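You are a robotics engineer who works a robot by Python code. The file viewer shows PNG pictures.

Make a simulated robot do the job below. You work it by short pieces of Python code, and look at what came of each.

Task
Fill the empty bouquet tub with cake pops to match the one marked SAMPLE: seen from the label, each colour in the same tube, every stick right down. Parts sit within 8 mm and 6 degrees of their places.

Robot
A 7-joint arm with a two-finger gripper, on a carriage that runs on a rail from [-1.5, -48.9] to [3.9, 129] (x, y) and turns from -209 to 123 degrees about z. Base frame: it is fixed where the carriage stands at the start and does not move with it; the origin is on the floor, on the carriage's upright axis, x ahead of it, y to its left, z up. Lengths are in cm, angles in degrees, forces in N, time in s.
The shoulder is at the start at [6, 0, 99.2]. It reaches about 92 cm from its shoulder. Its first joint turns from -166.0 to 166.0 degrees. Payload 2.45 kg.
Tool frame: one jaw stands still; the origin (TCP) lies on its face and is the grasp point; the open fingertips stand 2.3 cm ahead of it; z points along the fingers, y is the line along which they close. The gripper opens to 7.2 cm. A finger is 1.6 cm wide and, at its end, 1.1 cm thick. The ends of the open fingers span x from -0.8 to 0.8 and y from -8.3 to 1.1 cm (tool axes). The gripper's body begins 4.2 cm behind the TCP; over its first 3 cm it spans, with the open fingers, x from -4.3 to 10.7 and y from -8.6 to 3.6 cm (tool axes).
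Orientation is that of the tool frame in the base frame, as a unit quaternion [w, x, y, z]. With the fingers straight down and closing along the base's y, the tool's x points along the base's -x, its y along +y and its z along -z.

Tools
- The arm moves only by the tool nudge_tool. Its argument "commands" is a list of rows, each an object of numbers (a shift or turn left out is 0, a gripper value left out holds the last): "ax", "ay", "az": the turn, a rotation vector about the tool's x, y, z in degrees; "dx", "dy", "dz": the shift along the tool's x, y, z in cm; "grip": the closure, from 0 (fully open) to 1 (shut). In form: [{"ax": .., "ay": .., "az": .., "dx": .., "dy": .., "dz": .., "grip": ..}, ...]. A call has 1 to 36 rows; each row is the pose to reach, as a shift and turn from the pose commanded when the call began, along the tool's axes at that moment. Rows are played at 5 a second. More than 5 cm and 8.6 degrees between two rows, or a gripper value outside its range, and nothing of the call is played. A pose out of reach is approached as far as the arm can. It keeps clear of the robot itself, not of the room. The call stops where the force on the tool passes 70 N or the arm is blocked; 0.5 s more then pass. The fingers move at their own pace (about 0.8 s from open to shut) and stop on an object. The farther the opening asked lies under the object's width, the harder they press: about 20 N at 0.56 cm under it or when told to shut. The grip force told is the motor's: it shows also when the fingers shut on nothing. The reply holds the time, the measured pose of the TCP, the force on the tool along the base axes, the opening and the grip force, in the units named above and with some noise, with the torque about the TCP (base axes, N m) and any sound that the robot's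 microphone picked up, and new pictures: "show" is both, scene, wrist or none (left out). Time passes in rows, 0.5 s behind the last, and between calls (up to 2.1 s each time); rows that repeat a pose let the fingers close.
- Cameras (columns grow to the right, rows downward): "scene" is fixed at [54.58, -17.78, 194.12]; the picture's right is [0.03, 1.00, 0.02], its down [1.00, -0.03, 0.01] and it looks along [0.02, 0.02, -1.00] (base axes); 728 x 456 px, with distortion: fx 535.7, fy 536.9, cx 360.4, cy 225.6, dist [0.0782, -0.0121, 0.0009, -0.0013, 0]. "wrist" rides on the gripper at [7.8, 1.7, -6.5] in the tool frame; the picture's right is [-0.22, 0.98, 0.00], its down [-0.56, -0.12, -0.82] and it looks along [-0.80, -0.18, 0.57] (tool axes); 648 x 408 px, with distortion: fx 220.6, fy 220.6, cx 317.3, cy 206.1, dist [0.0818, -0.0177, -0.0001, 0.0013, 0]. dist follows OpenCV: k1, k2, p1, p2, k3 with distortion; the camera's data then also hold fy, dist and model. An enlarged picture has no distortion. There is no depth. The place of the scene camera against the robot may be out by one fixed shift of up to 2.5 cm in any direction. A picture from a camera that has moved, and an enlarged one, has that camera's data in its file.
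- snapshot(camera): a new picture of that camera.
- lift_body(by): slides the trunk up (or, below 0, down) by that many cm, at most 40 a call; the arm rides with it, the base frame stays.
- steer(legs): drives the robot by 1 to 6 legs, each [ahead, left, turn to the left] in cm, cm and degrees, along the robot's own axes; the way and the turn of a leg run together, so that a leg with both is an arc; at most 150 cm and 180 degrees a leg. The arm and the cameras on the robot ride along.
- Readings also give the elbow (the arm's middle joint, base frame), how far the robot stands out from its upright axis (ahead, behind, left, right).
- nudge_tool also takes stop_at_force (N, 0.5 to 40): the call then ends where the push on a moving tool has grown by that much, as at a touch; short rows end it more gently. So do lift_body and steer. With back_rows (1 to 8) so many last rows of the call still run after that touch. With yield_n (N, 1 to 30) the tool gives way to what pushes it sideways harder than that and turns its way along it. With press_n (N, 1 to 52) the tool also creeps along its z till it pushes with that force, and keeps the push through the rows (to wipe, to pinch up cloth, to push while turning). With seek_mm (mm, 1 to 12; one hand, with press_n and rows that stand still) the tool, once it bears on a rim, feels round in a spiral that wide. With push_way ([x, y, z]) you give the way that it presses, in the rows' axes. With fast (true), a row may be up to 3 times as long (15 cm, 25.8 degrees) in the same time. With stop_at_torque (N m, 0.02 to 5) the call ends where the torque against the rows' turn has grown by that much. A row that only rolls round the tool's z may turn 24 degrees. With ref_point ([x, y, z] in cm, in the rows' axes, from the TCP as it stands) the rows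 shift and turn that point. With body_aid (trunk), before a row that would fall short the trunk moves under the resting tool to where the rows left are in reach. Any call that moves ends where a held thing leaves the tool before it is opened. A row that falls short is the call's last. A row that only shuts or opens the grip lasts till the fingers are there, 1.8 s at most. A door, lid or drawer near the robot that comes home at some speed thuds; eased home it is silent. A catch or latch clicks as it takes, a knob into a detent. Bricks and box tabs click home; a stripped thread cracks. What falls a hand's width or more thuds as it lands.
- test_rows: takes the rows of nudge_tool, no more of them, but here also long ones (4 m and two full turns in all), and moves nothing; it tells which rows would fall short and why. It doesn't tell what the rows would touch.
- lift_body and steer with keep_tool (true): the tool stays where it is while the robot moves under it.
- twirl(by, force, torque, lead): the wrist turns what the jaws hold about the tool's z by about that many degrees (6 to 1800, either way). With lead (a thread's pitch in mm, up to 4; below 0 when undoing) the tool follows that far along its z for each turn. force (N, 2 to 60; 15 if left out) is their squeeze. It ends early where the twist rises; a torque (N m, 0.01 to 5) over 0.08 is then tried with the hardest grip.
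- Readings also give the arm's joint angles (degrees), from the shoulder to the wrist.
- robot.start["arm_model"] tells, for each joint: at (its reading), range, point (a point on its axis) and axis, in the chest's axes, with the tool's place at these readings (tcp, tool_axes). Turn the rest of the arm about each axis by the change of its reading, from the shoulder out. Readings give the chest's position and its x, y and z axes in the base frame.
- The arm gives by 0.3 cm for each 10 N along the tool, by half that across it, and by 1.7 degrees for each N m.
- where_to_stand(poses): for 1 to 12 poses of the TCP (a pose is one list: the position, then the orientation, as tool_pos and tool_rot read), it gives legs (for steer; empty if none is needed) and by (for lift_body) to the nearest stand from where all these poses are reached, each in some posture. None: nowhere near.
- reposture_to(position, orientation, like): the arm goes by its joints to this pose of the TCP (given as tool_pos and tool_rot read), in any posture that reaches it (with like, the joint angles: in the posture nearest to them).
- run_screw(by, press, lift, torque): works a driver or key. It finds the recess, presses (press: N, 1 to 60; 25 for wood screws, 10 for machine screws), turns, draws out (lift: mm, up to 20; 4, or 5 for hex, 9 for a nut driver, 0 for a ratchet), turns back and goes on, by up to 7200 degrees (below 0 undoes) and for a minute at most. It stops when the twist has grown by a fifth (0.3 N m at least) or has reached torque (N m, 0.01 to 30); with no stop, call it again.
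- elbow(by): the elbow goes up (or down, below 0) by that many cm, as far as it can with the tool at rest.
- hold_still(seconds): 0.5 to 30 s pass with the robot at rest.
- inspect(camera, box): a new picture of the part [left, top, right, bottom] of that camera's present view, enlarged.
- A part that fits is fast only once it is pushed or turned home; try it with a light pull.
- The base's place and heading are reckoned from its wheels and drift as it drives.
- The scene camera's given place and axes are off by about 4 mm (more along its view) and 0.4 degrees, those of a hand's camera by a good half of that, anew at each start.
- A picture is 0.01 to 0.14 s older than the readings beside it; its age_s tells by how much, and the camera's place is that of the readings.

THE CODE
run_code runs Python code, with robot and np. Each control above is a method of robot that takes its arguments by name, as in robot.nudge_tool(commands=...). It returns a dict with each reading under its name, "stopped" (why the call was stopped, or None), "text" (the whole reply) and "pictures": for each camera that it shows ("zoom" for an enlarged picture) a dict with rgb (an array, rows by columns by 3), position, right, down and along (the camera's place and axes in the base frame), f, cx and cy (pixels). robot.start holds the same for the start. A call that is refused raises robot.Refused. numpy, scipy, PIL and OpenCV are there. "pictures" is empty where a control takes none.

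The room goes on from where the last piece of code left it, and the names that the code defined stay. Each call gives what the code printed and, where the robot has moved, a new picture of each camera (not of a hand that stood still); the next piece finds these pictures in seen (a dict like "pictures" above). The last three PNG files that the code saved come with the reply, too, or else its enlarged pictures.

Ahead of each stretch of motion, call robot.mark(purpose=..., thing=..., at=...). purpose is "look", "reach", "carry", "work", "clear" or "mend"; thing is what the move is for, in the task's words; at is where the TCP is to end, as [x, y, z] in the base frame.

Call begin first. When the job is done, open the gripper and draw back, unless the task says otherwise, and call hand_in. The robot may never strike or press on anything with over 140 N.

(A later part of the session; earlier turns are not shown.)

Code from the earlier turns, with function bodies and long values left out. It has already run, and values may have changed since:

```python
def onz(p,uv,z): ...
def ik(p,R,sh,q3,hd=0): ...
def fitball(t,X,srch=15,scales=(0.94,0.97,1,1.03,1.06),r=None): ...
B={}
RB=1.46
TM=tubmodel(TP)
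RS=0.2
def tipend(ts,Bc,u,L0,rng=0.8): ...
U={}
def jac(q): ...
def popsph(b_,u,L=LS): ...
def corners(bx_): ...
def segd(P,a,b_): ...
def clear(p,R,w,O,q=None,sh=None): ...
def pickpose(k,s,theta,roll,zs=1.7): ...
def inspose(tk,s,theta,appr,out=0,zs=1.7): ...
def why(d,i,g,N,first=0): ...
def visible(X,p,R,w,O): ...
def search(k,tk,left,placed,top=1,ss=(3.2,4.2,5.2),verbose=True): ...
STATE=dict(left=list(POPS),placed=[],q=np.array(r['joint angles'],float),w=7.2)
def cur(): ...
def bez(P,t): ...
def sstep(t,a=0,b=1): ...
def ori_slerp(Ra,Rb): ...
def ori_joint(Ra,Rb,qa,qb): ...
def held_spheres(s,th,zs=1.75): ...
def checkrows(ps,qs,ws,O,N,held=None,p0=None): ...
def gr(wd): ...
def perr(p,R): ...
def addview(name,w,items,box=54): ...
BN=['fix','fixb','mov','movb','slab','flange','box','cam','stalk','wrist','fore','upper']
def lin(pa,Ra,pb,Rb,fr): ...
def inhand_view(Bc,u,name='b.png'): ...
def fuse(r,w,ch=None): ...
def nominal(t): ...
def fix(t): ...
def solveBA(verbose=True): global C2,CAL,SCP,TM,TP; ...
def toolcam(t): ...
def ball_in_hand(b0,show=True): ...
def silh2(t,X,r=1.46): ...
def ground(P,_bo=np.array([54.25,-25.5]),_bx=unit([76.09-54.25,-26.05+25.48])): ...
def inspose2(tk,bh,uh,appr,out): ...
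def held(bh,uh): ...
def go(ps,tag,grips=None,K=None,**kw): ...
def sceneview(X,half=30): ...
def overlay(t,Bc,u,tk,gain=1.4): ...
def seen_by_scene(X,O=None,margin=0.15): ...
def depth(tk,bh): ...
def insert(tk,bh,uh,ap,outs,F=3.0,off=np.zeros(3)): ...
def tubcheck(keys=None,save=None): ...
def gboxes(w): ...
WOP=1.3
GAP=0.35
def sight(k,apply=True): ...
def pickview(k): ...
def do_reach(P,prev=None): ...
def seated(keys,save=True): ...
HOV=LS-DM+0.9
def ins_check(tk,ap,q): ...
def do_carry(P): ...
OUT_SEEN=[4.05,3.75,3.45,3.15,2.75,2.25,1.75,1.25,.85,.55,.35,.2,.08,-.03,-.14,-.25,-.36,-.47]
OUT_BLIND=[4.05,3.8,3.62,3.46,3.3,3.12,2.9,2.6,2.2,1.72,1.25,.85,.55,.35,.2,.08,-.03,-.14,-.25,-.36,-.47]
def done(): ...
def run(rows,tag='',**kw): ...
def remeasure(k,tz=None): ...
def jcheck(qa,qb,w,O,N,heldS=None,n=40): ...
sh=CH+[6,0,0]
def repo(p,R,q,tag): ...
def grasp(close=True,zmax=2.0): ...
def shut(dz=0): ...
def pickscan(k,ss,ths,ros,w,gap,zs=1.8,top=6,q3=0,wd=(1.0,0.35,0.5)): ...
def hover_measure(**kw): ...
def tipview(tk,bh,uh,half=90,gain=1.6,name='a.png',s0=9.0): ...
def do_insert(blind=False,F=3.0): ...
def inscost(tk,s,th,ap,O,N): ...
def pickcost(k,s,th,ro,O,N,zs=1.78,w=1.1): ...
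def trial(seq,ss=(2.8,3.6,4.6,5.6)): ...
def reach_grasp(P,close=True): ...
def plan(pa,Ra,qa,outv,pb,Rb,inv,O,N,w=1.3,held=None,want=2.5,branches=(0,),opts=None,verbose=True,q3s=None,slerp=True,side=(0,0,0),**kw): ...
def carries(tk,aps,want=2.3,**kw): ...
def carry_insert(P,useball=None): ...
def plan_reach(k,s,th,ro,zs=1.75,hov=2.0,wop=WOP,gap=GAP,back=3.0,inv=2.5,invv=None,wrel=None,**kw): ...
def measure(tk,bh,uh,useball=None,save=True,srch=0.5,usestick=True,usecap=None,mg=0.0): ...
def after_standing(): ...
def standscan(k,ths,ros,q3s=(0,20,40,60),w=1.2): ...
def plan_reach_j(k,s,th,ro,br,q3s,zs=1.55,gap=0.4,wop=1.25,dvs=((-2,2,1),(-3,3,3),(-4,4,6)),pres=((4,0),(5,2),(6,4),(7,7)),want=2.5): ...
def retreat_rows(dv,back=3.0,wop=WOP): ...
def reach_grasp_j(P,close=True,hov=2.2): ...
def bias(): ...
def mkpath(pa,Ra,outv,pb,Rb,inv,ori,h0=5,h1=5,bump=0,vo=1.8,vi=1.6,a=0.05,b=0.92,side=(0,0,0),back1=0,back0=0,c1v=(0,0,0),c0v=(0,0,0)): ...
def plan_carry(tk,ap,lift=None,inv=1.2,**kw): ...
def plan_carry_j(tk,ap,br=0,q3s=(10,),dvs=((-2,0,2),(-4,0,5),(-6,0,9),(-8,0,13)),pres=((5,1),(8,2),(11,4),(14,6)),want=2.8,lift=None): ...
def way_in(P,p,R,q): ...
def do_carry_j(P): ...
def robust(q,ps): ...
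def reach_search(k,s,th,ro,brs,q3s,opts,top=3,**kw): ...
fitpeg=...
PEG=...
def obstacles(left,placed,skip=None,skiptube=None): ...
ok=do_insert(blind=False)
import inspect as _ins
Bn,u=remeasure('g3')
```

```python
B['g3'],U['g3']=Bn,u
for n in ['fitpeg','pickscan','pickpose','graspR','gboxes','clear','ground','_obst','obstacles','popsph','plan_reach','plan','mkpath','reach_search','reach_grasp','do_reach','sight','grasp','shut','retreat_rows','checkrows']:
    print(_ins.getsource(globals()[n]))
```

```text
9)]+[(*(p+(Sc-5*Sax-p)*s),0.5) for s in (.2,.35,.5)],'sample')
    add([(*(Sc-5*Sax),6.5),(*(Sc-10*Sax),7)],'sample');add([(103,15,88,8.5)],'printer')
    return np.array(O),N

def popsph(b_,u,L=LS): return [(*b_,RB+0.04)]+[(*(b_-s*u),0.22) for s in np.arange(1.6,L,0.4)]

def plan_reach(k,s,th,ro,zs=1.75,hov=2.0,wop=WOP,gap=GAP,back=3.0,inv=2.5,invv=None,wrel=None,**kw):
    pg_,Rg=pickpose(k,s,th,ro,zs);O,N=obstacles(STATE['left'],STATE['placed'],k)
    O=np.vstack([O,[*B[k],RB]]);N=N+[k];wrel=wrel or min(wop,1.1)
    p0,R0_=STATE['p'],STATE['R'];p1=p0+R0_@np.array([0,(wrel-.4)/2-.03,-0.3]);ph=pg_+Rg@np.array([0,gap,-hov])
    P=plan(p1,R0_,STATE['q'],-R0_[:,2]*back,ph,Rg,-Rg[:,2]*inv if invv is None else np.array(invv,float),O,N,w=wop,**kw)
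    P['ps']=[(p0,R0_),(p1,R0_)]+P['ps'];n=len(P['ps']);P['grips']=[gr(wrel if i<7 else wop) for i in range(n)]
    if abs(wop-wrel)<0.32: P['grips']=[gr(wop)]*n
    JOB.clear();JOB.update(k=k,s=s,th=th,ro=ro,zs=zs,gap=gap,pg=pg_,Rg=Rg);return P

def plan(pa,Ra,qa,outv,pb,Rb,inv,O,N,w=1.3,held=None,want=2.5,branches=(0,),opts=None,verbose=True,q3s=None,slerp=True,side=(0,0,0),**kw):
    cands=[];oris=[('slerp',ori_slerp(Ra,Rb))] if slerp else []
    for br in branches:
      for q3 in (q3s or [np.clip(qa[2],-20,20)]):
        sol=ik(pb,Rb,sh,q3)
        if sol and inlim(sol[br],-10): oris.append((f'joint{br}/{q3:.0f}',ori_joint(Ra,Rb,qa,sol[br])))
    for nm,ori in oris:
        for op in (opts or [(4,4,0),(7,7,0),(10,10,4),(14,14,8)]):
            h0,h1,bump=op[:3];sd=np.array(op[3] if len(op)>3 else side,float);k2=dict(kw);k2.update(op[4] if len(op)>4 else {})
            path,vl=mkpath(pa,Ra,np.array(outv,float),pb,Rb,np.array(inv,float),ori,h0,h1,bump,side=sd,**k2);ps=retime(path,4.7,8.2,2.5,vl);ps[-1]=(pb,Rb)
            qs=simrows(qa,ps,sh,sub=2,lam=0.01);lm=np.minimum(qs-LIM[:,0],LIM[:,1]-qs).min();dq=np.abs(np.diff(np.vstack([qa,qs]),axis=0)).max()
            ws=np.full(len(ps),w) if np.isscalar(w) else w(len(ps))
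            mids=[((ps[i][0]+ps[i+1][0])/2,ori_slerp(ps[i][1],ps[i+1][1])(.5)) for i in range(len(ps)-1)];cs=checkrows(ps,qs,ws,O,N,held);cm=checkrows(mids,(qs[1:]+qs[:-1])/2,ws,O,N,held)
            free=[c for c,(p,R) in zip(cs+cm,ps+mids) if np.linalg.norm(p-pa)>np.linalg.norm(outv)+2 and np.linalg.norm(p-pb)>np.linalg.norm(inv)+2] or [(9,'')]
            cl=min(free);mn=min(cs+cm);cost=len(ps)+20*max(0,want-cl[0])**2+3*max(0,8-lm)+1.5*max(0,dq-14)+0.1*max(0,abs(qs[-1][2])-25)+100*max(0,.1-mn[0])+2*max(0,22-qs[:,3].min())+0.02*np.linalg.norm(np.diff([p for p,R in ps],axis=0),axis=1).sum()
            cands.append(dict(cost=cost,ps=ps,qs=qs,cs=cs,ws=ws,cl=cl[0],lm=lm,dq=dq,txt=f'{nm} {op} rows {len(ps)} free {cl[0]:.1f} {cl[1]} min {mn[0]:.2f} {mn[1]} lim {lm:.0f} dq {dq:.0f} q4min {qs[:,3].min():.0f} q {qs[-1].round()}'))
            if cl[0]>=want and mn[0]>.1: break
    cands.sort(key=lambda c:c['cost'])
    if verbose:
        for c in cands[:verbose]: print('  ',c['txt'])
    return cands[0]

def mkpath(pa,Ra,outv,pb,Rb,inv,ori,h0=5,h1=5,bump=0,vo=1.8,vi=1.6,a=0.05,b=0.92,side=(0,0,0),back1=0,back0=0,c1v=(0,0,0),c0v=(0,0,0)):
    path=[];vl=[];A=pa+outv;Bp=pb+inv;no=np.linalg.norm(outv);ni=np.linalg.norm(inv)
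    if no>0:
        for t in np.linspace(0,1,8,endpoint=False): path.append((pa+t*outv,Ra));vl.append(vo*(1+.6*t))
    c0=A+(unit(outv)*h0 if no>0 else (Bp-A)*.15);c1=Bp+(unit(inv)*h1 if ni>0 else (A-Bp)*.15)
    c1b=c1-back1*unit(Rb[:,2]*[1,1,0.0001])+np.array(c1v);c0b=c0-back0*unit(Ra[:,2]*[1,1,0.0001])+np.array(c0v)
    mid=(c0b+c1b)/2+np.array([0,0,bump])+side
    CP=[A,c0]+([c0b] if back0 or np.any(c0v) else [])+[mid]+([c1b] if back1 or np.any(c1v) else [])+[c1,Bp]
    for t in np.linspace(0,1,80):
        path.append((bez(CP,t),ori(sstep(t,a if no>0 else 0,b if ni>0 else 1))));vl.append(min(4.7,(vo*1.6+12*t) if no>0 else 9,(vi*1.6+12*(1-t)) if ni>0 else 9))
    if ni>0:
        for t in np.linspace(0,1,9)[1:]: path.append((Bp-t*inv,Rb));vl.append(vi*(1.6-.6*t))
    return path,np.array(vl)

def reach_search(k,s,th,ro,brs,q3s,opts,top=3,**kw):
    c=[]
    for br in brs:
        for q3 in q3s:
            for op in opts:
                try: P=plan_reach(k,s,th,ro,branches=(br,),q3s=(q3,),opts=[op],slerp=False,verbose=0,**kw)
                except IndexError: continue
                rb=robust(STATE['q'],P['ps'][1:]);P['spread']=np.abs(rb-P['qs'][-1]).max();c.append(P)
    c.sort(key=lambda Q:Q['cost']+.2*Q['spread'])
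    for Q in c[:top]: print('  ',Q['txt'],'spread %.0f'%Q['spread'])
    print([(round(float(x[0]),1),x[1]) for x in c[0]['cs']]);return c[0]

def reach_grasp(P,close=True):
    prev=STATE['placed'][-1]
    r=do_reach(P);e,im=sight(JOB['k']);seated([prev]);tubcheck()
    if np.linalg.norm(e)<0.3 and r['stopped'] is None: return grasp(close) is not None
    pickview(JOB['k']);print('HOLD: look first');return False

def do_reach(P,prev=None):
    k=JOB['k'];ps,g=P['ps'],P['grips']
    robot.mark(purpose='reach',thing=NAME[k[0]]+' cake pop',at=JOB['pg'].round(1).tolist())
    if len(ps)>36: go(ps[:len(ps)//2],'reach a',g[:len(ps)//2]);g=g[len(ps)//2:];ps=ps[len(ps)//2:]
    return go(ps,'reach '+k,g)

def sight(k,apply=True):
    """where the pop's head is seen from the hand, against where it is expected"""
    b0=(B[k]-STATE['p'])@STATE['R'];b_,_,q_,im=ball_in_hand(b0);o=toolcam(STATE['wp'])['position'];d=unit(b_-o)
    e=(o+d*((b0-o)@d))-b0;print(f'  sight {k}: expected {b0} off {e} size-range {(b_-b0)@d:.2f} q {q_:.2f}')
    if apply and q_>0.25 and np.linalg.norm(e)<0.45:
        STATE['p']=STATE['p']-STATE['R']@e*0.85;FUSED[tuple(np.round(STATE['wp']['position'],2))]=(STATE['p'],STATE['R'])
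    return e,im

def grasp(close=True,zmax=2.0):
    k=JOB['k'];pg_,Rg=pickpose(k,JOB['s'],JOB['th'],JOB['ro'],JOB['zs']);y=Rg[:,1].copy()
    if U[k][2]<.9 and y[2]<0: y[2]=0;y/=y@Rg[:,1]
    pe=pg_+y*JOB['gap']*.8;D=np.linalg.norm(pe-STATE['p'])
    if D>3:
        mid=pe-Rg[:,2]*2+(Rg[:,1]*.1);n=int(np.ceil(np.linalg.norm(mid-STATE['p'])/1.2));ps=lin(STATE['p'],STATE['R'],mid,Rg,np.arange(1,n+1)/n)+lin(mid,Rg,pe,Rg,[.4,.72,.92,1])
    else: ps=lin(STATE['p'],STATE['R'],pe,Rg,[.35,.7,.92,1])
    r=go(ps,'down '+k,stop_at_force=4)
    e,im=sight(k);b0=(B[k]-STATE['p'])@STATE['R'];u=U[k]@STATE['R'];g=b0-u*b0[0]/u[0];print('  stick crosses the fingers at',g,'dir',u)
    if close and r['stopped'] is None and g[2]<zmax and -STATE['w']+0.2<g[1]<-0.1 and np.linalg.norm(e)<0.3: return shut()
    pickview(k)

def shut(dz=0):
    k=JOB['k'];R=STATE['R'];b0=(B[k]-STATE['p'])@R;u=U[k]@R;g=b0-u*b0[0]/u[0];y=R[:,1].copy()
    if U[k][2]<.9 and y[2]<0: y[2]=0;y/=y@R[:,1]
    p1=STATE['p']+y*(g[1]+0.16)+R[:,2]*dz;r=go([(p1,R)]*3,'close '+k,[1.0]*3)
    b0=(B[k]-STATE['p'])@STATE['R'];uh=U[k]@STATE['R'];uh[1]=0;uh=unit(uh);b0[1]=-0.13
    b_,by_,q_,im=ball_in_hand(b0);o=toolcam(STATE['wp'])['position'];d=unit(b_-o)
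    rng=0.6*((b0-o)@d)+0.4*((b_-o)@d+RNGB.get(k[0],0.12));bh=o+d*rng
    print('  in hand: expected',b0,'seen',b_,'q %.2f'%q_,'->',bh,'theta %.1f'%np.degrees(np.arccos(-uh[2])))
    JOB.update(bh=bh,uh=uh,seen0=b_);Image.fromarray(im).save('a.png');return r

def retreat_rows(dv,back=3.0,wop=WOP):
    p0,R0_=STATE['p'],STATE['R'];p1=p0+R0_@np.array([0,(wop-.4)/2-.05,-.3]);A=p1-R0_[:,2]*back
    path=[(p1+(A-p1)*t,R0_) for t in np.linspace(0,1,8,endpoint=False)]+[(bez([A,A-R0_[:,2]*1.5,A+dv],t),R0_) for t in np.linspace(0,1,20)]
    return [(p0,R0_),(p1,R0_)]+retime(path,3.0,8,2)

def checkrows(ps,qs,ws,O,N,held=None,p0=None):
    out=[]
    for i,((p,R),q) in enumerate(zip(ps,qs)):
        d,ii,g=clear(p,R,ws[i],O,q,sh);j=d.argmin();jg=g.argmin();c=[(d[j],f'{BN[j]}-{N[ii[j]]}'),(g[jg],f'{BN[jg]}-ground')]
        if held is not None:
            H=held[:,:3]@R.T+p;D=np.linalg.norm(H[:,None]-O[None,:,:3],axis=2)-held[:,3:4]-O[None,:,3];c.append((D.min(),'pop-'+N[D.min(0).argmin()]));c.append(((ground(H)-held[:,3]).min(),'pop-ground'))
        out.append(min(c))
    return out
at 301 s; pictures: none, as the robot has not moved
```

```python
print(BN,RB,RS,WOP,GAP,HOV,OUT_BLIND,OUT_SEEN)
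for i in range(0,12):
    try: print(i,PEG[i],fitpeg(i))
    except Exception as e: print(i,'err',e)
```

```text
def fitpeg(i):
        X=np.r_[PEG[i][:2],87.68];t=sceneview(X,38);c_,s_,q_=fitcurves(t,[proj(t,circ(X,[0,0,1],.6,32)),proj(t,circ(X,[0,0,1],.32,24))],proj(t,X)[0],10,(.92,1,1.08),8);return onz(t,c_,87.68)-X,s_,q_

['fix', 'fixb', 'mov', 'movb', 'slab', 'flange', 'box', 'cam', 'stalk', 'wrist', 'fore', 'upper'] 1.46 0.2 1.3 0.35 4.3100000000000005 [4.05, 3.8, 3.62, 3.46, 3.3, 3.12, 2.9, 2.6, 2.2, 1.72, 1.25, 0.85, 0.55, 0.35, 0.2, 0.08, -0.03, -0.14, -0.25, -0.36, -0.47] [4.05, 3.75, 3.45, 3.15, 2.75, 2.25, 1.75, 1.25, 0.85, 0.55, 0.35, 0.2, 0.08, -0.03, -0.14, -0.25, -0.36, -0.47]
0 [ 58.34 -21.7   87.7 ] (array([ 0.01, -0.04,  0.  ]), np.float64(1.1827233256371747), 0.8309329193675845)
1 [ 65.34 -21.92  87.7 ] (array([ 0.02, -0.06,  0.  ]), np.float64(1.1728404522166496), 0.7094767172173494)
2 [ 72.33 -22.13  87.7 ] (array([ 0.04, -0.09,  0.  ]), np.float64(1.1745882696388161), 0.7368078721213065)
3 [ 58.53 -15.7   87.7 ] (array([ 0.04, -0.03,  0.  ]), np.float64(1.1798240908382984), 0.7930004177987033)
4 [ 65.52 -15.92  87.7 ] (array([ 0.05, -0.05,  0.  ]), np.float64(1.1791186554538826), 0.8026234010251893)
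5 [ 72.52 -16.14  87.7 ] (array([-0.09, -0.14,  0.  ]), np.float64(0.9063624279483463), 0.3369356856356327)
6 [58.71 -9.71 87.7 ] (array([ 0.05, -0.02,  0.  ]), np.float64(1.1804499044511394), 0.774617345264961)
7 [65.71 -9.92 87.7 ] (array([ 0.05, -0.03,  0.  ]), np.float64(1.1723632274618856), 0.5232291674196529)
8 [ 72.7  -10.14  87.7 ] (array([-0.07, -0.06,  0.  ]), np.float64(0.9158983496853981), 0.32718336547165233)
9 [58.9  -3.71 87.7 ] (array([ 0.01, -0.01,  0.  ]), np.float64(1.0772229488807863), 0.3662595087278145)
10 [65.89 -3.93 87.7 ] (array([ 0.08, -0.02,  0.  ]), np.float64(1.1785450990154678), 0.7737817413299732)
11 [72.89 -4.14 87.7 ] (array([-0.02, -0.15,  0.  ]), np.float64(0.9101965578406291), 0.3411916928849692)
at 301 s; pictures: 676_zoom.png, 677_zoom.png, 678_zoom.png
```

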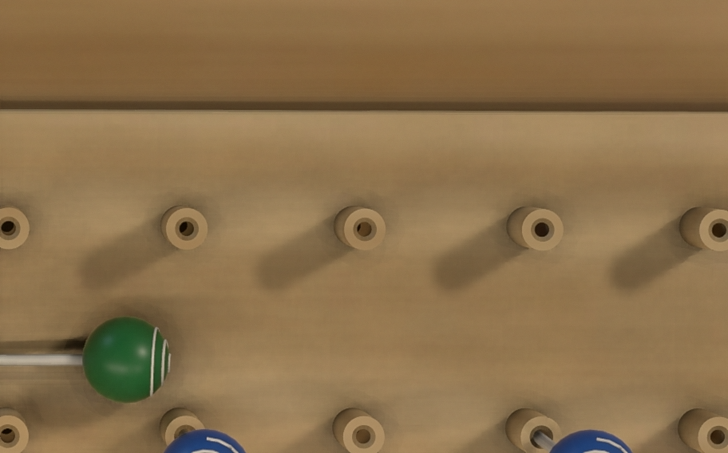

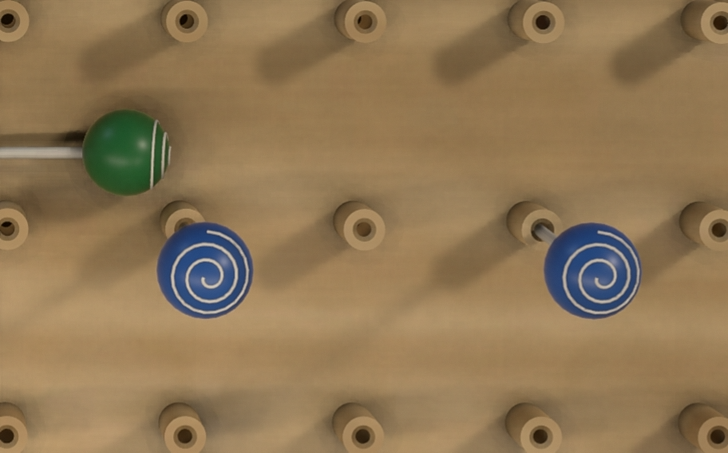

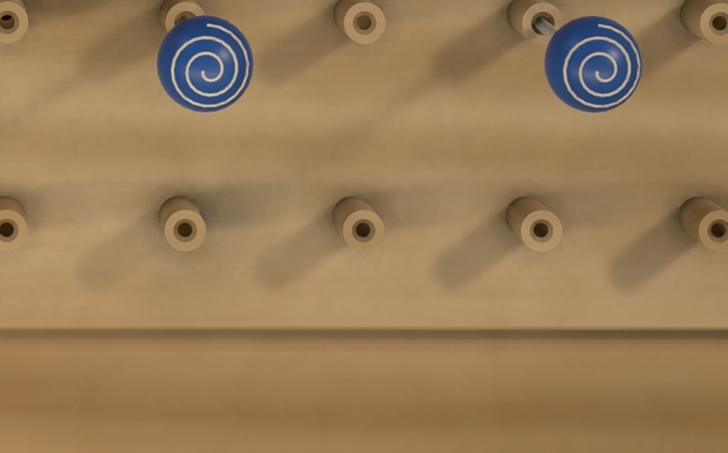

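```python
for i in range(len(PEG)): PEG[i]=PEG[i]+np.array([0.04,-0.04,0])
t=sceneview(B['bl1'],38);c_,s_,q_=fitball(t,B['bl1'],20,(.97,1,1.03));print('bl1',onz(t,c_,B['bl1'][2])-B['bl1'],s_,q_)
B['bl1']=onz(t,c_,B['bl1'][2])
t=sceneview(B['bl2'],38);c_,s_,q_=fitball(t,B['bl2'],20,(.97,1,1.03));print('bl2',onz(t,c_,B['bl2'][2])-B['bl2'],s_,q_)
print(TM['o9'])
O,N=obstacles(['bl1','bl2'],STATE['placed'],None,'o9')
for s in (2.4,2.8,3.2,3.6,4.2):
    for th in (60,70,80,85,90,95):
        o=[]
        for ap in (-20,-10,0,10,20):
            c=inscost('o9',s,th,ap,O,N)
            if c: o.append((round(c[0],2),ap,round(c[1],2),c[2],round(c[3],1),c[4][3:].round()))
        o.sort(key=lambda x:x[0]);print(s,th,o[:1])
pickscan('g3',(2.4,2.6,2.8,3.2,3.6,4.2,5,6,6.5,7),(65,70,75,80,85,90,95),range(-34,-8,3),0.95,0.28,zs=1.85,top=25)
```

```text
bl1 [ 0.06 -0.06  0.  ] 1.009288877508903 0.9240701758115065
bl2 [ 0.1  -0.05  0.  ] 1.0023805106876953 0.6891822597002859
(array([ 64.09, -49.2 ,  97.3 ]), array([-0.5 , -0.02,  0.87]))
2.4 60 [(np.float64(0.07), 0, np.float64(1.73), 'mov-@o10 1.3', np.float64(0.5), array([110., 106.,  78.,   6.]))]
2.4 70 [(np.float64(0.07), 0, np.float64(1.74), 'mov-@o10 1.3', np.float64(0.5), array([110., 106.,  93.,  -4.]))]
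2.4 80 [(np.float64(0.07), 0, np.float64(1.73), 'mov-@o10 1.3', np.float64(0.5), array([109., 104., 109., -14.]))]
2.4 85 [(np.float64(0.08), 0, np.float64(1.72), 'mov-@o10 1.3', np.float64(0.5), array([108., 102., 116., -19.]))]
2.4 90 [(np.float64(0.33), 20, np.float64(1.46), 'mov-@o10 1.3', np.float64(0.5), array([ 94.,  75., 129., -23.]))]
2.4 95 [(np.float64(3.36), -20, np.float64(0.18), 'ground 1.2', np.float64(0.5), array([113., 124., 128., -28.]))]
2.8 60 [(np.float64(0.02), 10, np.float64(1.94), 'mov-@o10 1.5', np.float64(0.5), array([104.,  93.,  83.,   6.]))]
2.8 70 [(np.float64(0.01), 0, np.float64(1.91), 'mov-@o10 1.5', np.float64(0.5), array([110., 106.,  93.,  -5.]))]
2.8 80 [(np.float64(0.01), 0, np.float64(1.9), 'mov-@o10 1.5', np.float64(0.5), array([109., 104., 109., -15.]))]
2.8 85 [(np.float64(0.01), 0, np.float64(1.89), 'mov-@o10 1.5', np.float64(0.5), array([108., 102., 117., -20.]))]
2.8 90 [(np.float64(0.54), -20, np.float64(1.29), 'movb-@o10 1.1', np.float64(0.5), array([114., 127., 119., -23.]))]
2.8 95 [(np.float64(4.75), -20, np.float64(-0.17), 'ground 0.8', np.float64(0.5), array([113., 124., 128., -29.]))]
3.2 60 [(np.float64(0.02), 10, np.float64(1.94), 'mov-@o10 1.5', np.float64(0.5), array([104.,  93.,  83.,   5.]))]
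3.2 70 [(np.float64(0.04), 0, np.float64(1.8), 'mov-@o10 1.4', np.float64(0.5), array([110., 106.,  93.,  -5.]))]
3.2 80 [(np.float64(0.04), -10, np.float64(1.86), 'mov-@o10 1.5', np.float64(0.5), array([113., 117., 106., -15.]))]
3.2 85 [(np.float64(0.04), -10, np.float64(1.86), 'mov-@o10 1.5', np.float64(0.5), array([112., 115., 114., -20.]))]
3.2 90 [(np.float64(1.15), -20, np.float64(0.95), 'ground 1.9', np.float64(0.5), array([114., 127., 120., -24.]))]
3.2 95 [(np.float64(6.37), -20, np.float64(-0.52), 'ground 0.5', np.float64(0.5), array([112., 124., 128., -29.]))]
3.6 60 [(np.float64(0.05), 10, np.float64(1.83), 'mov-@o10 1.4', np.float64(0.5), array([104.,  94.,  83.,   5.]))]
3.6 70 [(np.float64(0.04), 20, np.float64(1.95), 'mov-@o10 1.6', np.float64(0.5), array([ 97.,  81., 101.,  -5.]))]
3.6 80 [(np.float64(0.06), 20, np.float64(1.86), 'mov-@o10 1.5', np.float64(0.5), array([ 96.,  79., 115., -14.]))]
3.6 85 [(np.float64(0.07), 20, np.float64(1.82), 'mov-@o10 1.4', np.float64(0.5), array([ 94.,  78., 122., -19.]))]
3.6 90 [(np.float64(2.0), -20, np.float64(0.6), 'ground 1.6', np.float64(0.5), array([114., 127., 120., -24.]))]
3.6 95 [(np.float64(8.23), -20, np.float64(-0.86), 'ground 0.1', np.float64(0.5), array([112., 124., 128., -29.]))]
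4.2 60 [(np.float64(0.11), 20, np.float64(1.73), 'mov-@o10 1.3', np.float64(0.5), array([98., 82., 88.,  4.]))]
4.2 70 [(np.float64(0.08), 20, np.float64(1.8), 'mov-@o10 1.4', np.float64(0.5), array([ 97.,  82., 101.,  -5.]))]
4.2 80 [(np.float64(0.11), 20, np.float64(1.73), 'mov-@o10 1.3', np.float64(0.5), array([ 95.,  80., 115., -14.]))]
4.2 85 [(np.float64(0.24), -20, np.float64(1.55), 'mov-@o10 1.2', np.float64(0.5), array([114., 130., 112., -19.]))]
4.2 90 [(np.float64(3.72), -20, np.float64(0.08), 'ground 1.1', np.float64(0.5), array([113., 127., 120., -24.]))]
4.2 95 [(np.float64(11.48), -20, np.float64(-1.38), 'ground -0.4', np.float64(0.5), array([111., 124., 129., -29.]))]
g3 s 2.4 th 90 ro -16: body 0.77 (cam-bl1 0.8) ground 0.21 finger 0.48 q [101.   7.  27.  72.] [-159.  -27.  -94.]
g3 s 2.4 th 85 ro -19: body 0.78 (flange-bl1 0.8) ground 0.20 finger 0.47 q [103.  -6.  22.  89.] [-175.  -22.  -80.]
g3 s 2.6 th 90 ro -16: body 0.62 (cam-bl1 0.6) ground 0.19 finger 0.35 q [101.   7.  27.  72.] [-159.  -27.  -95.]
g3 s 2.6 th 85 ro -19: body 0.87 (flange-bl1 0.9) ground 0.18 finger 0.34 q [103.  -6.  22.  88.] [-175.  -22.  -81.]
g3 s 2.4 th 90 ro -13: body 0.49 (cam-bl1 0.5) ground 0.28 finger 0.50 q [99.  4. 33. 72.] [-160.  -33.  -91.]
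g3 s 2.6 th 85 ro -16: body 0.47 (flange-bl1 0.5) ground 0.25 finger 0.34 q [101.  -7.  27.  86.] [-173.  -27.  -80.]
g3 s 2.4 th 80 ro -19: body 0.55 (flange-bl1 0.5) ground 0.16 finger 0.47 q [103. -23.  23. 106.] [169. -23. -63.]
g3 s 2.8 th 90 ro -16: body 0.48 (cam-bl1 0.5) ground 0.17 finger 0.24 q [101.   7.  27.  71.] [-159.  -27.  -95.]
g3 s 2.8 th 85 ro -16: body 0.60 (flange-bl1 0.6) ground 0.23 finger 0.23 q [101.  -6.  27.  86.] [-173.  -27.  -80.]
g3 s 2.8 th 85 ro -19: body 0.98 (flange-bl1 1.0) ground 0.16 finger 0.23 q [103.  -6.  22.  88.] [-175.  -22.  -81.]
g3 s 2.6 th 80 ro -19: body 0.58 (flange-bl1 0.6) ground 0.14 finger 0.34 q [103. -23.  23. 105.] [169. -23. -63.]
g3 s 2.4 th 90 ro -19: body 1.09 (cam-bl1 1.1) ground 0.13 finger 0.48 q [103.  11.  22.  70.] [-158.  -22.  -98.]
g3 s 2.4 th 85 ro -16: body 0.36 (flange-bl1 0.4) ground 0.27 finger 0.47 q [101.  -7.  27.  87.] [-173.  -27.  -80.]
g3 s 2.4 th 85 ro -22: body 1.19 (flange-bl1 1.2) ground 0.13 finger 0.48 q [106.  -6.  16.  92.] [-178.  -16.  -80.]
g3 s 2.8 th 80 ro -19: body 0.62 (flange-bl1 0.6) ground 0.12 finger 0.24 q [103. -22.  23. 105.] [169. -23. -63.]
g3 s 2.6 th 90 ro -13: body 0.32 (cam-bl1 0.3) ground 0.26 finger 0.37 q [99.  4. 33. 72.] [-160.  -33.  -91.]
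g3 s 2.6 th 90 ro -19: body 0.96 (cam-bl1 1.0) ground 0.11 finger 0.34 q [103.  11.  22.  70.] [-157.  -22.  -99.]
g3 s 2.6 th 85 ro -22: body 1.28 (flange-bl1 1.3) ground 0.11 finger 0.35 q [106.  -5.  16.  91.] [-177.  -16.  -81.]
g3 s 2.4 th 75 ro -19: body 0.52 (slab-bl1 0.5) ground 0.10 finger 0.48 q [102. -37.  27. 119.] [157. -27. -48.]
g3 s 3.2 th 80 ro -16: body 0.34 (flange-bl1 0.3) ground 0.15 finger 0.14 q [101. -20.  28.  99.] [174. -28. -67.]
g3 s 3.2 th 85 ro -13: body 0.51 (stalk-bl1 0.5) ground 0.27 finger 0.14 q [99. -7. 32. 83.] [-171.  -32.  -80.]
g3 s 2.4 th 80 ro -22: body 0.99 (flange-bl1 1.0) ground 0.09 finger 0.48 q [105. -27.  19. 113.] [162. -19. -57.]
g3 s 4.2 th 80 ro -13: body 0.41 (cam-bl1 0.4) ground 0.13 finger 0.14 q [ 99. -18.  33.  94.] [178. -33. -70.]
g3 s 2.8 th 85 ro -13: body 0.25 (flange-bl1 0.3) ground 0.31 finger 0.24 q [99. -8. 32. 84.] [-171.  -32.  -80.]
g3 s 2.4 th 95 ro -16: body 0.27 (cam-bl1 0.3) ground 0.15 finger 0.51 q [101.  19.  29.  58.] [-146.  -29. -107.]
at 301 s; pictures: 679_zoom.png, 680_zoom.png
```

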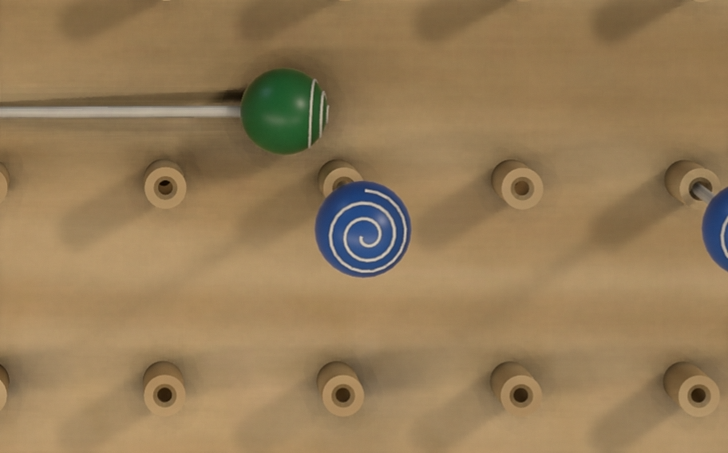

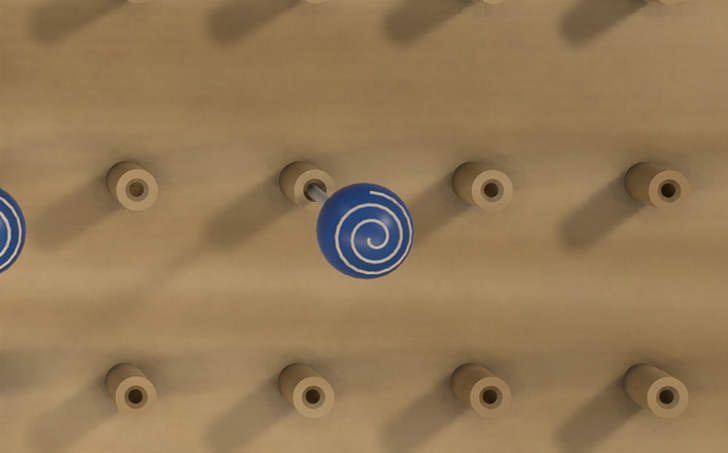

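```python
O,N=obstacles(STATE['left'],STATE['placed'],'g3');O=np.vstack([O,[*B['g3'],RB]]);N=N+['g3']
for s,th,ro in [(2.6,85,-19),(2.6,85,-21),(2.6,85,-23),(2.6,83,-21),(2.7,84,-22)]:
    p,R=pickpose('g3',s,th,ro,1.85);sol=ik(p,R,sh,0);y=R[:,1]
    for dz in (0,2,4,6):
        d,i,g=clear(p+y*.24-R[:,2]*dz,R,1.0,O,sol[0],sh)
        print(s,th,ro,dz,[(BN[j],N[i[j]],round(float(d[j]),2)) for j in range(9)],'g',g[:4].round(2))
for q3 in (-15,0,15): print(q3,ik(*pickpose('g3',2.6,85,-21,1.85),sh,q3))
P1=reach_search('g3',2.6,85,-21,(0,),(-15,0,15),[(4,5,6,(-4,0,0),dict(back0=3)),(4,6,4,(-3,0,0),dict(back0=2,c1v=(-3,-1,2))),(5,7,6,(-5,0,0),dict(back0=3,c1v=(-3,-2,2))),(3,5,3,(-2,0,0),dict(c1v=(-3,-2,1))),(4,8,8,(-4,0,0),dict(back0=3,c1v=(-4,-2,2),b=.85))],zs=1.85,wop=1.0,wrel=1.0,gap=0.3,hov=2.0,inv=2.5,want=2.0)
print(P1['cl'],P1['lm'])
print(np.array([p for p,R in P1['ps']]));print(P1['qs'].round())
```

```text
2.6 85 -19 0 [('fix', 'peg', 0.32), ('fixb', 'g3', 1.04), ('mov', 'g3', 0.42), ('movb', 'g3', 1.07), ('slab', 'bl1', 1.54), ('flange', 'bl1', 0.86), ('box', 'bl1', 4.21), ('cam', 'bl1', 1.49), ('stalk', 'bl1', 1.42)] g [0.85 3.3  0.17 2.48]
2.6 85 -19 2 [('fix', 'g3', 0.81), ('fixb', 'g3', 2.78), ('mov', 'g3', 0.84), ('movb', 'peg', 1.73), ('slab', 'bl1', 1.54), ('flange', 'bl1', 1.47), ('box', 'bl1', 4.22), ('cam', 'bl1', 1.49), ('stalk', 'bl1', 1.66)] g [2.74 5.19 2.06 4.37]
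2.6 85 -19 4 [('fix', 'g3', 2.34), ('fixb', 'bl1', 3.9), ('mov', 'peg', 1.85), ('movb', 'peg', 3.32), ('slab', 'bl1', 1.71), ('flange', 'bl1', 2.98), ('box', 'bl1', 4.7), ('cam', 'bl1', 1.89), ('stalk', 'bl1', 2.84)] g [4.63 7.09 3.95 6.26]
2.6 85 -19 6 [('fix', 'g3', 4.17), ('fixb', 'bl1', 3.9), ('mov', 'peg', 3.09), ('movb', 'peg', 5.16), ('slab', 'bl1', 2.78), ('flange', 'bl1', 4.77), ('box', 'bl1', 5.71), ('cam', 'bl1', 3.19), ('stalk', 'bl1', 4.47)] g [6.52 8.98 5.84 8.15]
2.6 85 -21 0 [('fix', 'peg', 0.33), ('fixb', 'g3', 1.04), ('mov', 'g3', 0.42), ('movb', 'peg', 1.06), ('slab', 'bl1', 1.75), ('flange', 'bl1', 1.12), ('box', 'bl1', 4.39), ('cam', 'bl1', 1.67), ('stalk', 'bl1', 1.72)] g [0.87 3.29 0.12 2.38]
2.6 85 -21 2 [('fix', 'g3', 0.81), ('fixb', 'g3', 2.78), ('mov', 'g3', 0.84), ('movb', 'peg', 1.57), ('slab', 'bl1', 1.75), ('flange', 'bl1', 1.81), ('box', 'bl1', 4.43), ('cam', 'bl1', 1.67), ('stalk', 'bl1', 2.02)] g [2.73 5.16 1.99 4.25]
2.6 85 -21 4 [('fix', 'g3', 2.34), ('fixb', 'bl1', 4.14), ('mov', 'peg', 1.71), ('movb', 'peg', 3.16), ('slab', 'bl1', 1.98), ('flange', 'bl1', 3.3), ('box', 'bl1', 4.95), ('cam', 'bl1', 2.16), ('stalk', 'bl1', 3.2)] g [4.6  7.03 3.85 6.12]
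2.6 85 -21 6 [('fix', 'g3', 4.17), ('fixb', 'bl1', 4.14), ('mov', 'peg', 2.93), ('movb', 'peg', 5.01), ('slab', 'bl1', 3.08), ('flange', 'bl1', 5.07), ('box', 'bl1', 5.99), ('cam', 'bl1', 3.47), ('stalk', 'bl1', 4.81)] g [6.47 8.89 5.72 7.98]
2.6 85 -23 0 [('fix', 'peg', 0.34), ('fixb', 'g3', 1.04), ('mov', 'g3', 0.42), ('movb', 'peg', 0.97), ('slab', 'bl1', 1.97), ('flange', 'bl1', 1.4), ('box', 'peg', 4.25), ('cam', 'bl1', 1.87), ('stalk', 'bl1', 2.01)] g [0.88 3.27 0.07 2.28]
2.6 85 -23 2 [('fix', 'g3', 0.81), ('fixb', 'g3', 2.78), ('mov', 'g3', 0.84), ('movb', 'peg', 1.42), ('slab', 'bl1', 1.97), ('flange', 'bl1', 2.16), ('box', 'bl1', 4.65), ('cam', 'bl1', 1.87), ('stalk', 'bl1', 2.37)] g [2.73 5.12 1.91 4.13]
2.6 85 -23 4 [('fix', 'g3', 2.34), ('fixb', 'bl1', 4.37), ('mov', 'peg', 1.58), ('movb', 'peg', 3.0), ('slab', 'bl1', 2.26), ('flange', 'bl1', 3.64), ('box', 'bl1', 5.22), ('cam', 'bl1', 2.44), ('stalk', 'bl1', 3.56)] g [4.57 6.96 3.75 5.97]
2.6 85 -23 6 [('fix', 'g3', 4.17), ('fixb', 'bl1', 4.37), ('mov', 'peg', 2.77), ('movb', 'peg', 4.85), ('slab', 'bl1', 3.39), ('flange', 'bl1', 5.38), ('box', 'bl1', 6.28), ('cam', 'bl1', 3.76), ('stalk', 'bl1', 5.15)] g [6.41 8.8  5.6  7.81]
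2.6 83 -21 0 [('fix', 'peg', 0.33), ('fixb', 'g3', 0.97), ('mov', 'g3', 0.41), ('movb', 'g3', 0.99), ('slab', 'bl1', 1.53), ('flange', 'bl1', 0.99), ('box', 'bl1', 4.15), ('cam', 'bl1', 1.9), ('stalk', 'bl1', 1.72)] g [0.87 3.3  0.12 2.39]
2.6 83 -21 2 [('fix', 'g3', 0.75), ('fixb', 'g3', 2.69), ('mov', 'g3', 0.78), ('movb', 'peg', 1.63), ('slab', 'bl1', 1.53), ('flange', 'bl1', 1.61), ('box', 'bl1', 4.17), ('cam', 'bl1', 1.9), ('stalk', 'bl1', 1.96)] g [2.74 5.16 1.99 4.26]
2.6 83 -21 4 [('fix', 'g3', 2.26), ('fixb', 'bl1', 3.94), ('mov', 'peg', 1.76), ('movb', 'peg', 3.22), ('slab', 'bl1', 1.71), ('flange', 'bl1', 3.1), ('box', 'bl1', 4.66), ('cam', 'bl1', 2.29), ('stalk', 'bl1', 3.08)] g [4.61 7.03 3.86 6.12]
2.6 83 -21 6 [('fix', 'g3', 4.09), ('fixb', 'bl1', 3.94), ('mov', 'peg', 2.99), ('movb', 'peg', 5.07), ('slab', 'bl1', 2.81), ('flange', 'bl1', 4.87), ('box', 'bl1', 5.7), ('cam', 'bl1', 3.5), ('stalk', 'bl1', 4.67)] g [6.48 8.9  5.73 7.99]
2.7 84 -22 0 [('fix', 'peg', 0.28), ('fixb', 'g3', 1.06), ('mov', 'g3', 0.51), ('movb', 'peg', 1.0), ('slab', 'bl1', 1.82), ('flange', 'bl1', 1.23), ('box', 'peg', 4.35), ('cam', 'bl1', 1.81), ('stalk', 'bl1', 1.86)] g [0.88 3.29 0.1  2.34]
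2.7 84 -22 2 [('fix', 'g3', 0.85), ('fixb', 'g3', 2.76), ('mov', 'g3', 0.88), ('movb', 'peg', 1.49), ('slab', 'bl1', 1.82), ('flange', 'bl1', 1.91), ('box', 'bl1', 4.48), ('cam', 'bl1', 1.81), ('stalk', 'bl1', 2.16)] g [2.73 5.15 1.95 4.2 ]
2.7 84 -22 4 [('fix', 'g3', 2.34), ('fixb', 'bl1', 4.22), ('mov', 'peg', 1.64), ('movb', 'peg', 3.08), ('slab', 'bl1', 2.05), ('flange', 'bl1', 3.38), ('box', 'bl1', 5.01), ('cam', 'bl1', 2.28), ('stalk', 'bl1', 3.31)] g [4.59 7.   3.81 6.05]
2.7 84 -22 6 [('fix', 'g3', 4.15), ('fixb', 'bl1', 4.22), ('mov', 'peg', 2.85), ('movb', 'peg', 4.94), ('slab', 'bl1', 3.14), ('flange', 'bl1', 5.13), ('box', 'bl1', 6.04), ('cam', 'bl1', 3.57), ('stalk', 'bl1', 4.9)] g [6.45 8.86 5.66 7.91]
-15 [array([-11.25,  39.42, -15.  , 104.86,  25.34,  20.64,  61.7 ]), array([ -11.25,   39.42,  -15.  ,  104.86, -144.26,  -20.64, -107.9 ])]
0 [array([ -0.61,  38.54,   0.  , 104.86,  -5.49,  18.13,  90.13]), array([  -0.61,   38.54,    0.  ,  104.86, -176.36,  -18.13,  -80.75])]
15 [array([ 10.02,  39.42,  15.  , 104.86, -37.25,  20.9 , 116.8 ]), array([ 10.02,  39.42,  15.  , 104.86, 153.29, -20.9 , -52.66])]
   joint0/-15 (5, 7, 6, (-5, 0, 0), {'back0': 3, 'c1v': (-3, -2, 2)}) rows 18 free 1.8 fix-@o10 min 0.16 fix-@o10 lim 37 dq 12 q4min 104 q [-11.  37. -14. 105.  19.  22.  66.] spread 4
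   joint0/0 (5, 7, 6, (-5, 0, 0), {'back0': 3, 'c1v': (-3, -2, 2)}) rows 19 free 1.7 fix-@o10 min 0.16 fix-@o10 lim 38 dq 13 q4min 104 q [ -9.  37. -12. 105.  17.  22.  69.] spread 4
   joint0/15 (5, 7, 6, (-5, 0, 0), {'back0': 3, 'c1v': (-3, -2, 2)}) rows 20 free 1.6 fix-@o10 min 0.16 fix-@o10 lim 38 dq 13 q4min 100 q [ -8.  37. -11. 105.  14.  22.  71.] spread 4
[(0.2, 'fix-@o10'), (0.4, 'fix-@o10'), (1.2, 'fix-@o10'), (2.5, 'fix-@o10'), (3.5, 'fix-@o10'), (4.8, 'fix-@o10'), (6.8, 'fix-@o10'), (8.8, 'slab-@o10'), (9.7, 'slab-@o10'), (11.6, 'slab-@o11'), (13.1, 'mov-peg'), (10.9, 'mov-peg'), (8.3, 'fix-bl1'), (5.4, 'fixb-bl1'), (2.8, 'mov-peg'), (1.6, 'mov-peg'), (1.0, 'fix-g3'), (0.8, 'fix-g3')]
1.8018247652951573 36.53794981596333
[[ 61.31 -45.89 101.69]
 [ 61.08 -46.17 101.86]
 [ 60.6  -46.24 102.  ]
 [ 59.22 -46.44 102.38]
 [ 56.49 -46.74 103.11]
 [ 54.4  -46.18 103.68]
 [ 53.13 -44.71 104.08]
 [ 52.33 -42.55 104.35]
 [ 51.93 -39.81 104.46]
 [ 51.88 -36.59 104.37]
 [ 52.2  -32.98 104.02]
 [ 52.9  -29.1  103.38]
 [ 53.98 -25.12 102.37]
 [ 55.43 -21.23 100.95]
 [ 57.26 -17.73  98.95]
 [ 59.34 -15.25  96.18]
 [ 60.86 -14.51  93.38]
 [ 61.77 -14.46  91.11]
 [ 62.16 -14.46  90.08]
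 [ 62.27 -14.46  89.79]]
[[ 36.  37.  -9. 104.  96.  67.  -1.]
 [ 37.  35.  -9. 106.  95.  68.  -2.]
 [ 39.  33.  -9. 109.  91.  70.  -2.]
 [ 40.  31. -10. 109.  79.  70.   5.]
 [ 39.  28. -11. 108.  69.  70.  12.]
 [ 36.  26. -12. 108.  60.  69.  17.]
 [ 33.  24. -13. 108.  52.  66.  23.]
 [ 28.  22. -13. 109.  45.  63.  29.]
 [ 22.  20. -14. 110.  39.  59.  36.]
 [ 15.  19. -14. 110.  32.  54.  43.]
 [  7.  19. -15. 110.  27.  48.  51.]
 [ -1.  21. -16. 110.  21.  43.  58.]
 [ -8.  24. -17. 109.  17.  37.  64.]
 [-13.  28. -18. 108.  15.  30.  67.]
 [-13.  32. -17. 107.  17.  26.  67.]
 [-11.  35. -15. 106.  18.  24.  66.]
 [-11.  36. -14. 105.  19.  23.  66.]
 [-11.  37. -14. 105.  19.  22.  66.]]
at 301 s; pictures: none, as the robot has not moved
```

```python
r=do_reach(P1);e,im=sight('g3');seated(['o10']);tubcheck();pickview('g3')
print(STATE['p'],STATE['w'])
```

```text
[reach g3] t=305.3 p=[ 62.2  -14.39  89.84] F=[0.4, 0.2, -0.4] w=0.99 q=[-11.  37. -15. 105.  20.  23.  66.] tr=11.5 stop=None 
     err [-0.07  0.07  0.05] [ 0.17  0.04 -0.24]
  sight g3: expected [ 2.55 -0.48  3.67] off [-0.   -0.01 -0.  ] size-range -0.12 q 0.50
  seated o10: off [-0.17  0.31 -0.1 ] |0.37| scale 1.020 q 0.61
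  tub: no mouth visible
[ 62.24 -14.42  89.82] 0.99
at 305 s; pictures: scene, wrist, b.png, a.png
```

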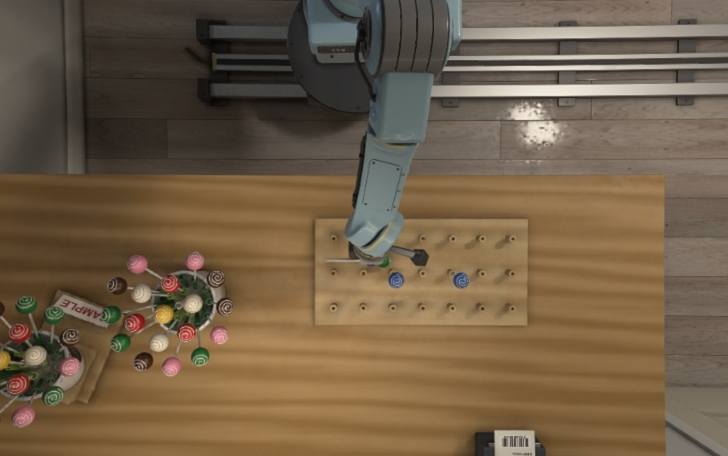

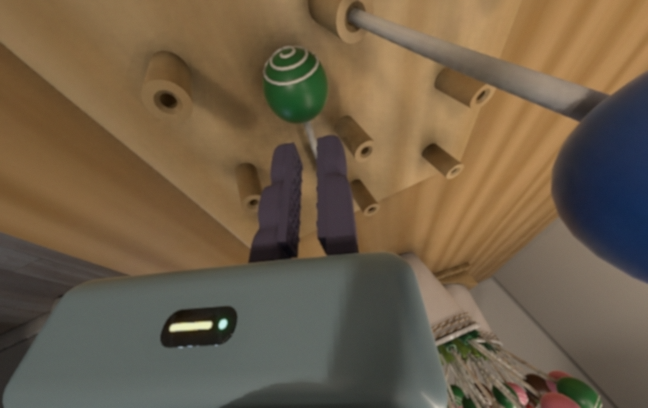

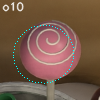

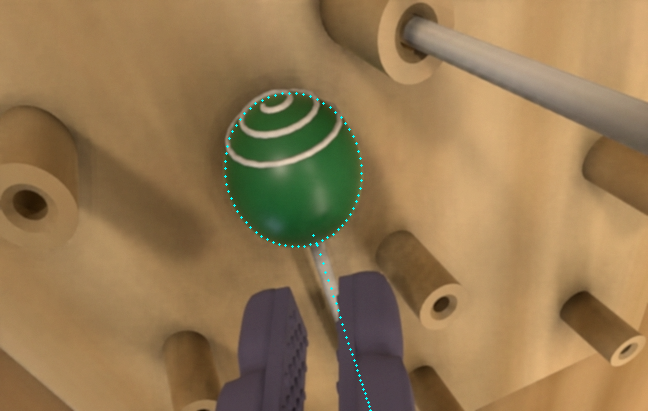

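```python
res=grasp(True)
print(res is not None)
t=sceneview(B['bl1'],38);c_,s_,q_=fitball(t,B['bl1'],20,(.97,1,1.03));print('bl1',onz(t,c_,B['bl1'][2])-B['bl1'],s_,q_)
```

```text
[down g3] t=306.6 p=[ 62.99 -14.38  87.87] F=[-0.6, 0.1, 0.4] w=0.99 q=[-10.  39. -13. 104.  22.  21.  65.] tr=11.5 stop=None 
     err [ 0.06  0.09 -0.03] [ 0.19  0.07 -0.17]
  sight g3: expected [ 2.56 -0.46  1.61] off [-0.02  0.02 -0.01] size-range -0.25 q 0.42
  stick crosses the fingers at [ 0.   -0.43  1.82] dir [ 1.   -0.   -0.09]
[close g3] t=307.3 p=[ 62.67 -14.39  87.83] F=[-0.4, 0.1, -0.3] w=0.4 q=[-10.  39. -13. 105.  22.  20.  65.] tr=11.5 stop=None 
     err [-0.01  0.    0.05] [ 0.1  -0.02  0.36]
  in hand: expected [ 2.53 -0.13  1.62] seen [ 2.67 -0.08  1.46] q 0.43 -> [ 2.57 -0.11  1.62] theta 85.1
True
bl1 [ 0.   -0.01  0.  ] 1.0097051578182332 0.8945915477557159
at 307 s; pictures: scene, wrist, a.png
```

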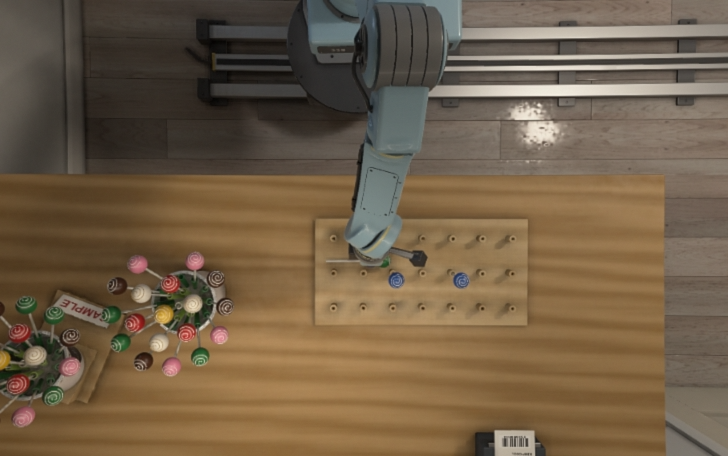

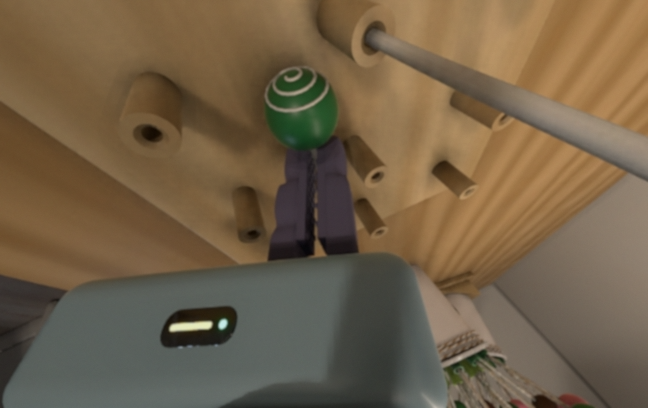

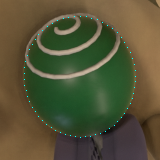

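```python
bias()
lf=-STATE['R'][:,2]*4.2+np.array([-0.2,0,0]);print(lf)
opts=[(4,1.5,6,(-2,0,0),dict(back1=12,b=.88,c0v=(-4,0,2))),(6,1.5,8,(-2,0,0),dict(back1=12,b=.88,c0v=(-4,0,2))),(6,1.5,8,(-5,0,0),dict(back1=15,b=.85,c0v=(-5,-1,3))),(6,2,10,(-5,0,0),dict(back1=18,b=.85,a=.1,c0v=(-5,-1,4))),(8,2,12,(-6,0,0),dict(back1=16,b=.8,a=.1,c0v=(-5,-1,4)))]
PC=carries('o9',(-8,0,8),branches=(0,),q3s=(-10,15),want=2.4,lift=lf,opts=opts)
for ap in PC: print(ap,[(round(float(x[0]),1),x[1]) for x in PC[ap]['cs']])
```

```text
[-1.7  -0.01  3.92]
   joint0/-10 (4, 1.5, 6, (-2, 0, 0), {'back1': 12, 'b': 0.88, 'c0v': (-4, 0, 2)}) rows 25 free 2.6 pop-@o10 min 0.36 pop-ground lim 27 dq 8 q4min 105 q [ 45.  44.   4. 112. 112. 113. -21.]
    ap -8 in 1.8 mov-@o10, out 1.4 mov-@o10, lim 34 vis 0.5
   joint0/15 (4, 1.5, 6, (-2, 0, 0), {'back1': 12, 'b': 0.88, 'c0v': (-4, 0, 2)}) rows 24 free 2.9 pop-@o10 min 0.36 pop-ground lim 33 dq 9 q4min 105 q [ 50.  46.   8. 108. 101. 112. -21.]
    ap 0 in 1.7 mov-@o10, out 1.4 mov-@o10, lim 39 vis 0.5
   joint0/15 (4, 1.5, 6, (-2, 0, 0), {'back1': 12, 'b': 0.88, 'c0v': (-4, 0, 2)}) rows 23 free 3.1 pop-peg min 0.37 pop-ground lim 38 dq 9 q4min 104 q [ 53.  47.   9. 104.  91. 112. -20.]
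    ap 8 in 1.7 mov-@o10, out 1.4 mov-@o10, lim 43 vis 0.5
-8 [(0.4, 'pop-ground'), (1.4, 'fix-peg'), (2.0, 'mov-peg'), (3.0, 'pop-peg'), (3.8, 'pop-peg'), (5.2, 'pop-peg'), (6.8, 'pop-peg'), (8.1, 'pop-ground'), (9.1, 'pop-ground'), (9.5, 'pop-ground'), (10.0, 'pop-ground'), (10.6, 'pop-ground'), (11.1, 'pop-ground'), (10.8, 'slab-@o10'), (10.7, 'slab-@o10'), (9.4, 'fix-@o10'), (8.0, 'fix-@o10'), (6.9, 'fix-@o10'), (6.0, 'pop-@o10'), (4.4, 'pop-@o10'), (3.1, 'pop-@o10'), (2.6, 'pop-@o10'), (2.4, 'pop-tub'), (1.3, 'pop-tub'), (1.0, 'pop-tube')]
0 [(0.4, 'pop-ground'), (1.4, 'fix-peg'), (2.0, 'mov-peg'), (3.0, 'pop-peg'), (3.9, 'pop-peg'), (5.4, 'pop-peg'), (7.2, 'pop-peg'), (8.4, 'pop-ground'), (9.2, 'pop-ground'), (9.7, 'pop-ground'), (10.3, 'pop-ground'), (10.7, 'slab-@o10'), (10.1, 'slab-@o10'), (10.0, 'slab-@o10'), (9.3, 'fix-@o10'), (7.9, 'fix-@o10'), (6.9, 'fix-@o10'), (6.0, 'pop-@o10'), (4.5, 'pop-@o10'), (3.4, 'pop-@o10'), (2.9, 'pop-@o10'), (2.4, 'pop-tub'), (1.3, 'pop-tub'), (1.0, 'pop-tube')]
8 [(0.4, 'pop-ground'), (1.4, 'fix-peg'), (2.0, 'mov-peg'), (3.1, 'pop-peg'), (4.2, 'pop-peg'), (5.9, 'pop-peg'), (7.8, 'pop-peg'), (9.1, 'pop-ground'), (9.6, 'pop-ground'), (10.1, 'pop-ground'), (10.2, 'slab-@o10'), (9.6, 'slab-@o10'), (9.4, 'slab-@o10'), (9.3, 'fix-@o10'), (7.8, 'fix-@o10'), (6.8, 'fix-@o10'), (6.1, 'pop-@o10'), (4.8, 'pop-@o10'), (3.8, 'pop-@o10'), (3.2, 'pop-@o10'), (2.5, 'pop-tub'), (1.3, 'pop-tub'), (1.0, 'pop-tube')]
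at 307 s; pictures: none, as the robot has not moved
```

```python
r=do_carry(PC[0])
t=sceneview(B['bl1'],38);c_,s_,q_=fitball(t,B['bl1'],20,(.97,1,1.03));print('bl1',onz(t,c_,B['bl1'][2])-B['bl1'],s_,q_)
```

```text
[carry g3] t=312.4 p=[ 57.53 -49.6  105.35] F=[-0.6, 0.8, 0.8] w=0.4 q=[ 50.  46.   9. 108. 101. 111. -21.] tr=11.5 stop=None 
     err [ 0.19 -0.11  0.14] [-0.11 -0.13  0.1 ]
  slip in hand [ 0.01 -0.02  0.  ] range -0.02 q 0.41
  measure o9: ball yes stick n 36 cap True score 5.3 tr [-0.09 -0.04] dB tool [ 0.  0. -0.] du [-0.01 -0.39 -0.1 ] tip h 0.92 lat [ 0.15 -0.15  0.08] ang 0.45
bl1 [ 0.01 -0.    0.  ] 1.0078942116491958 0.8985255107033001
at 312 s; pictures: scene, wrist, h.png
```

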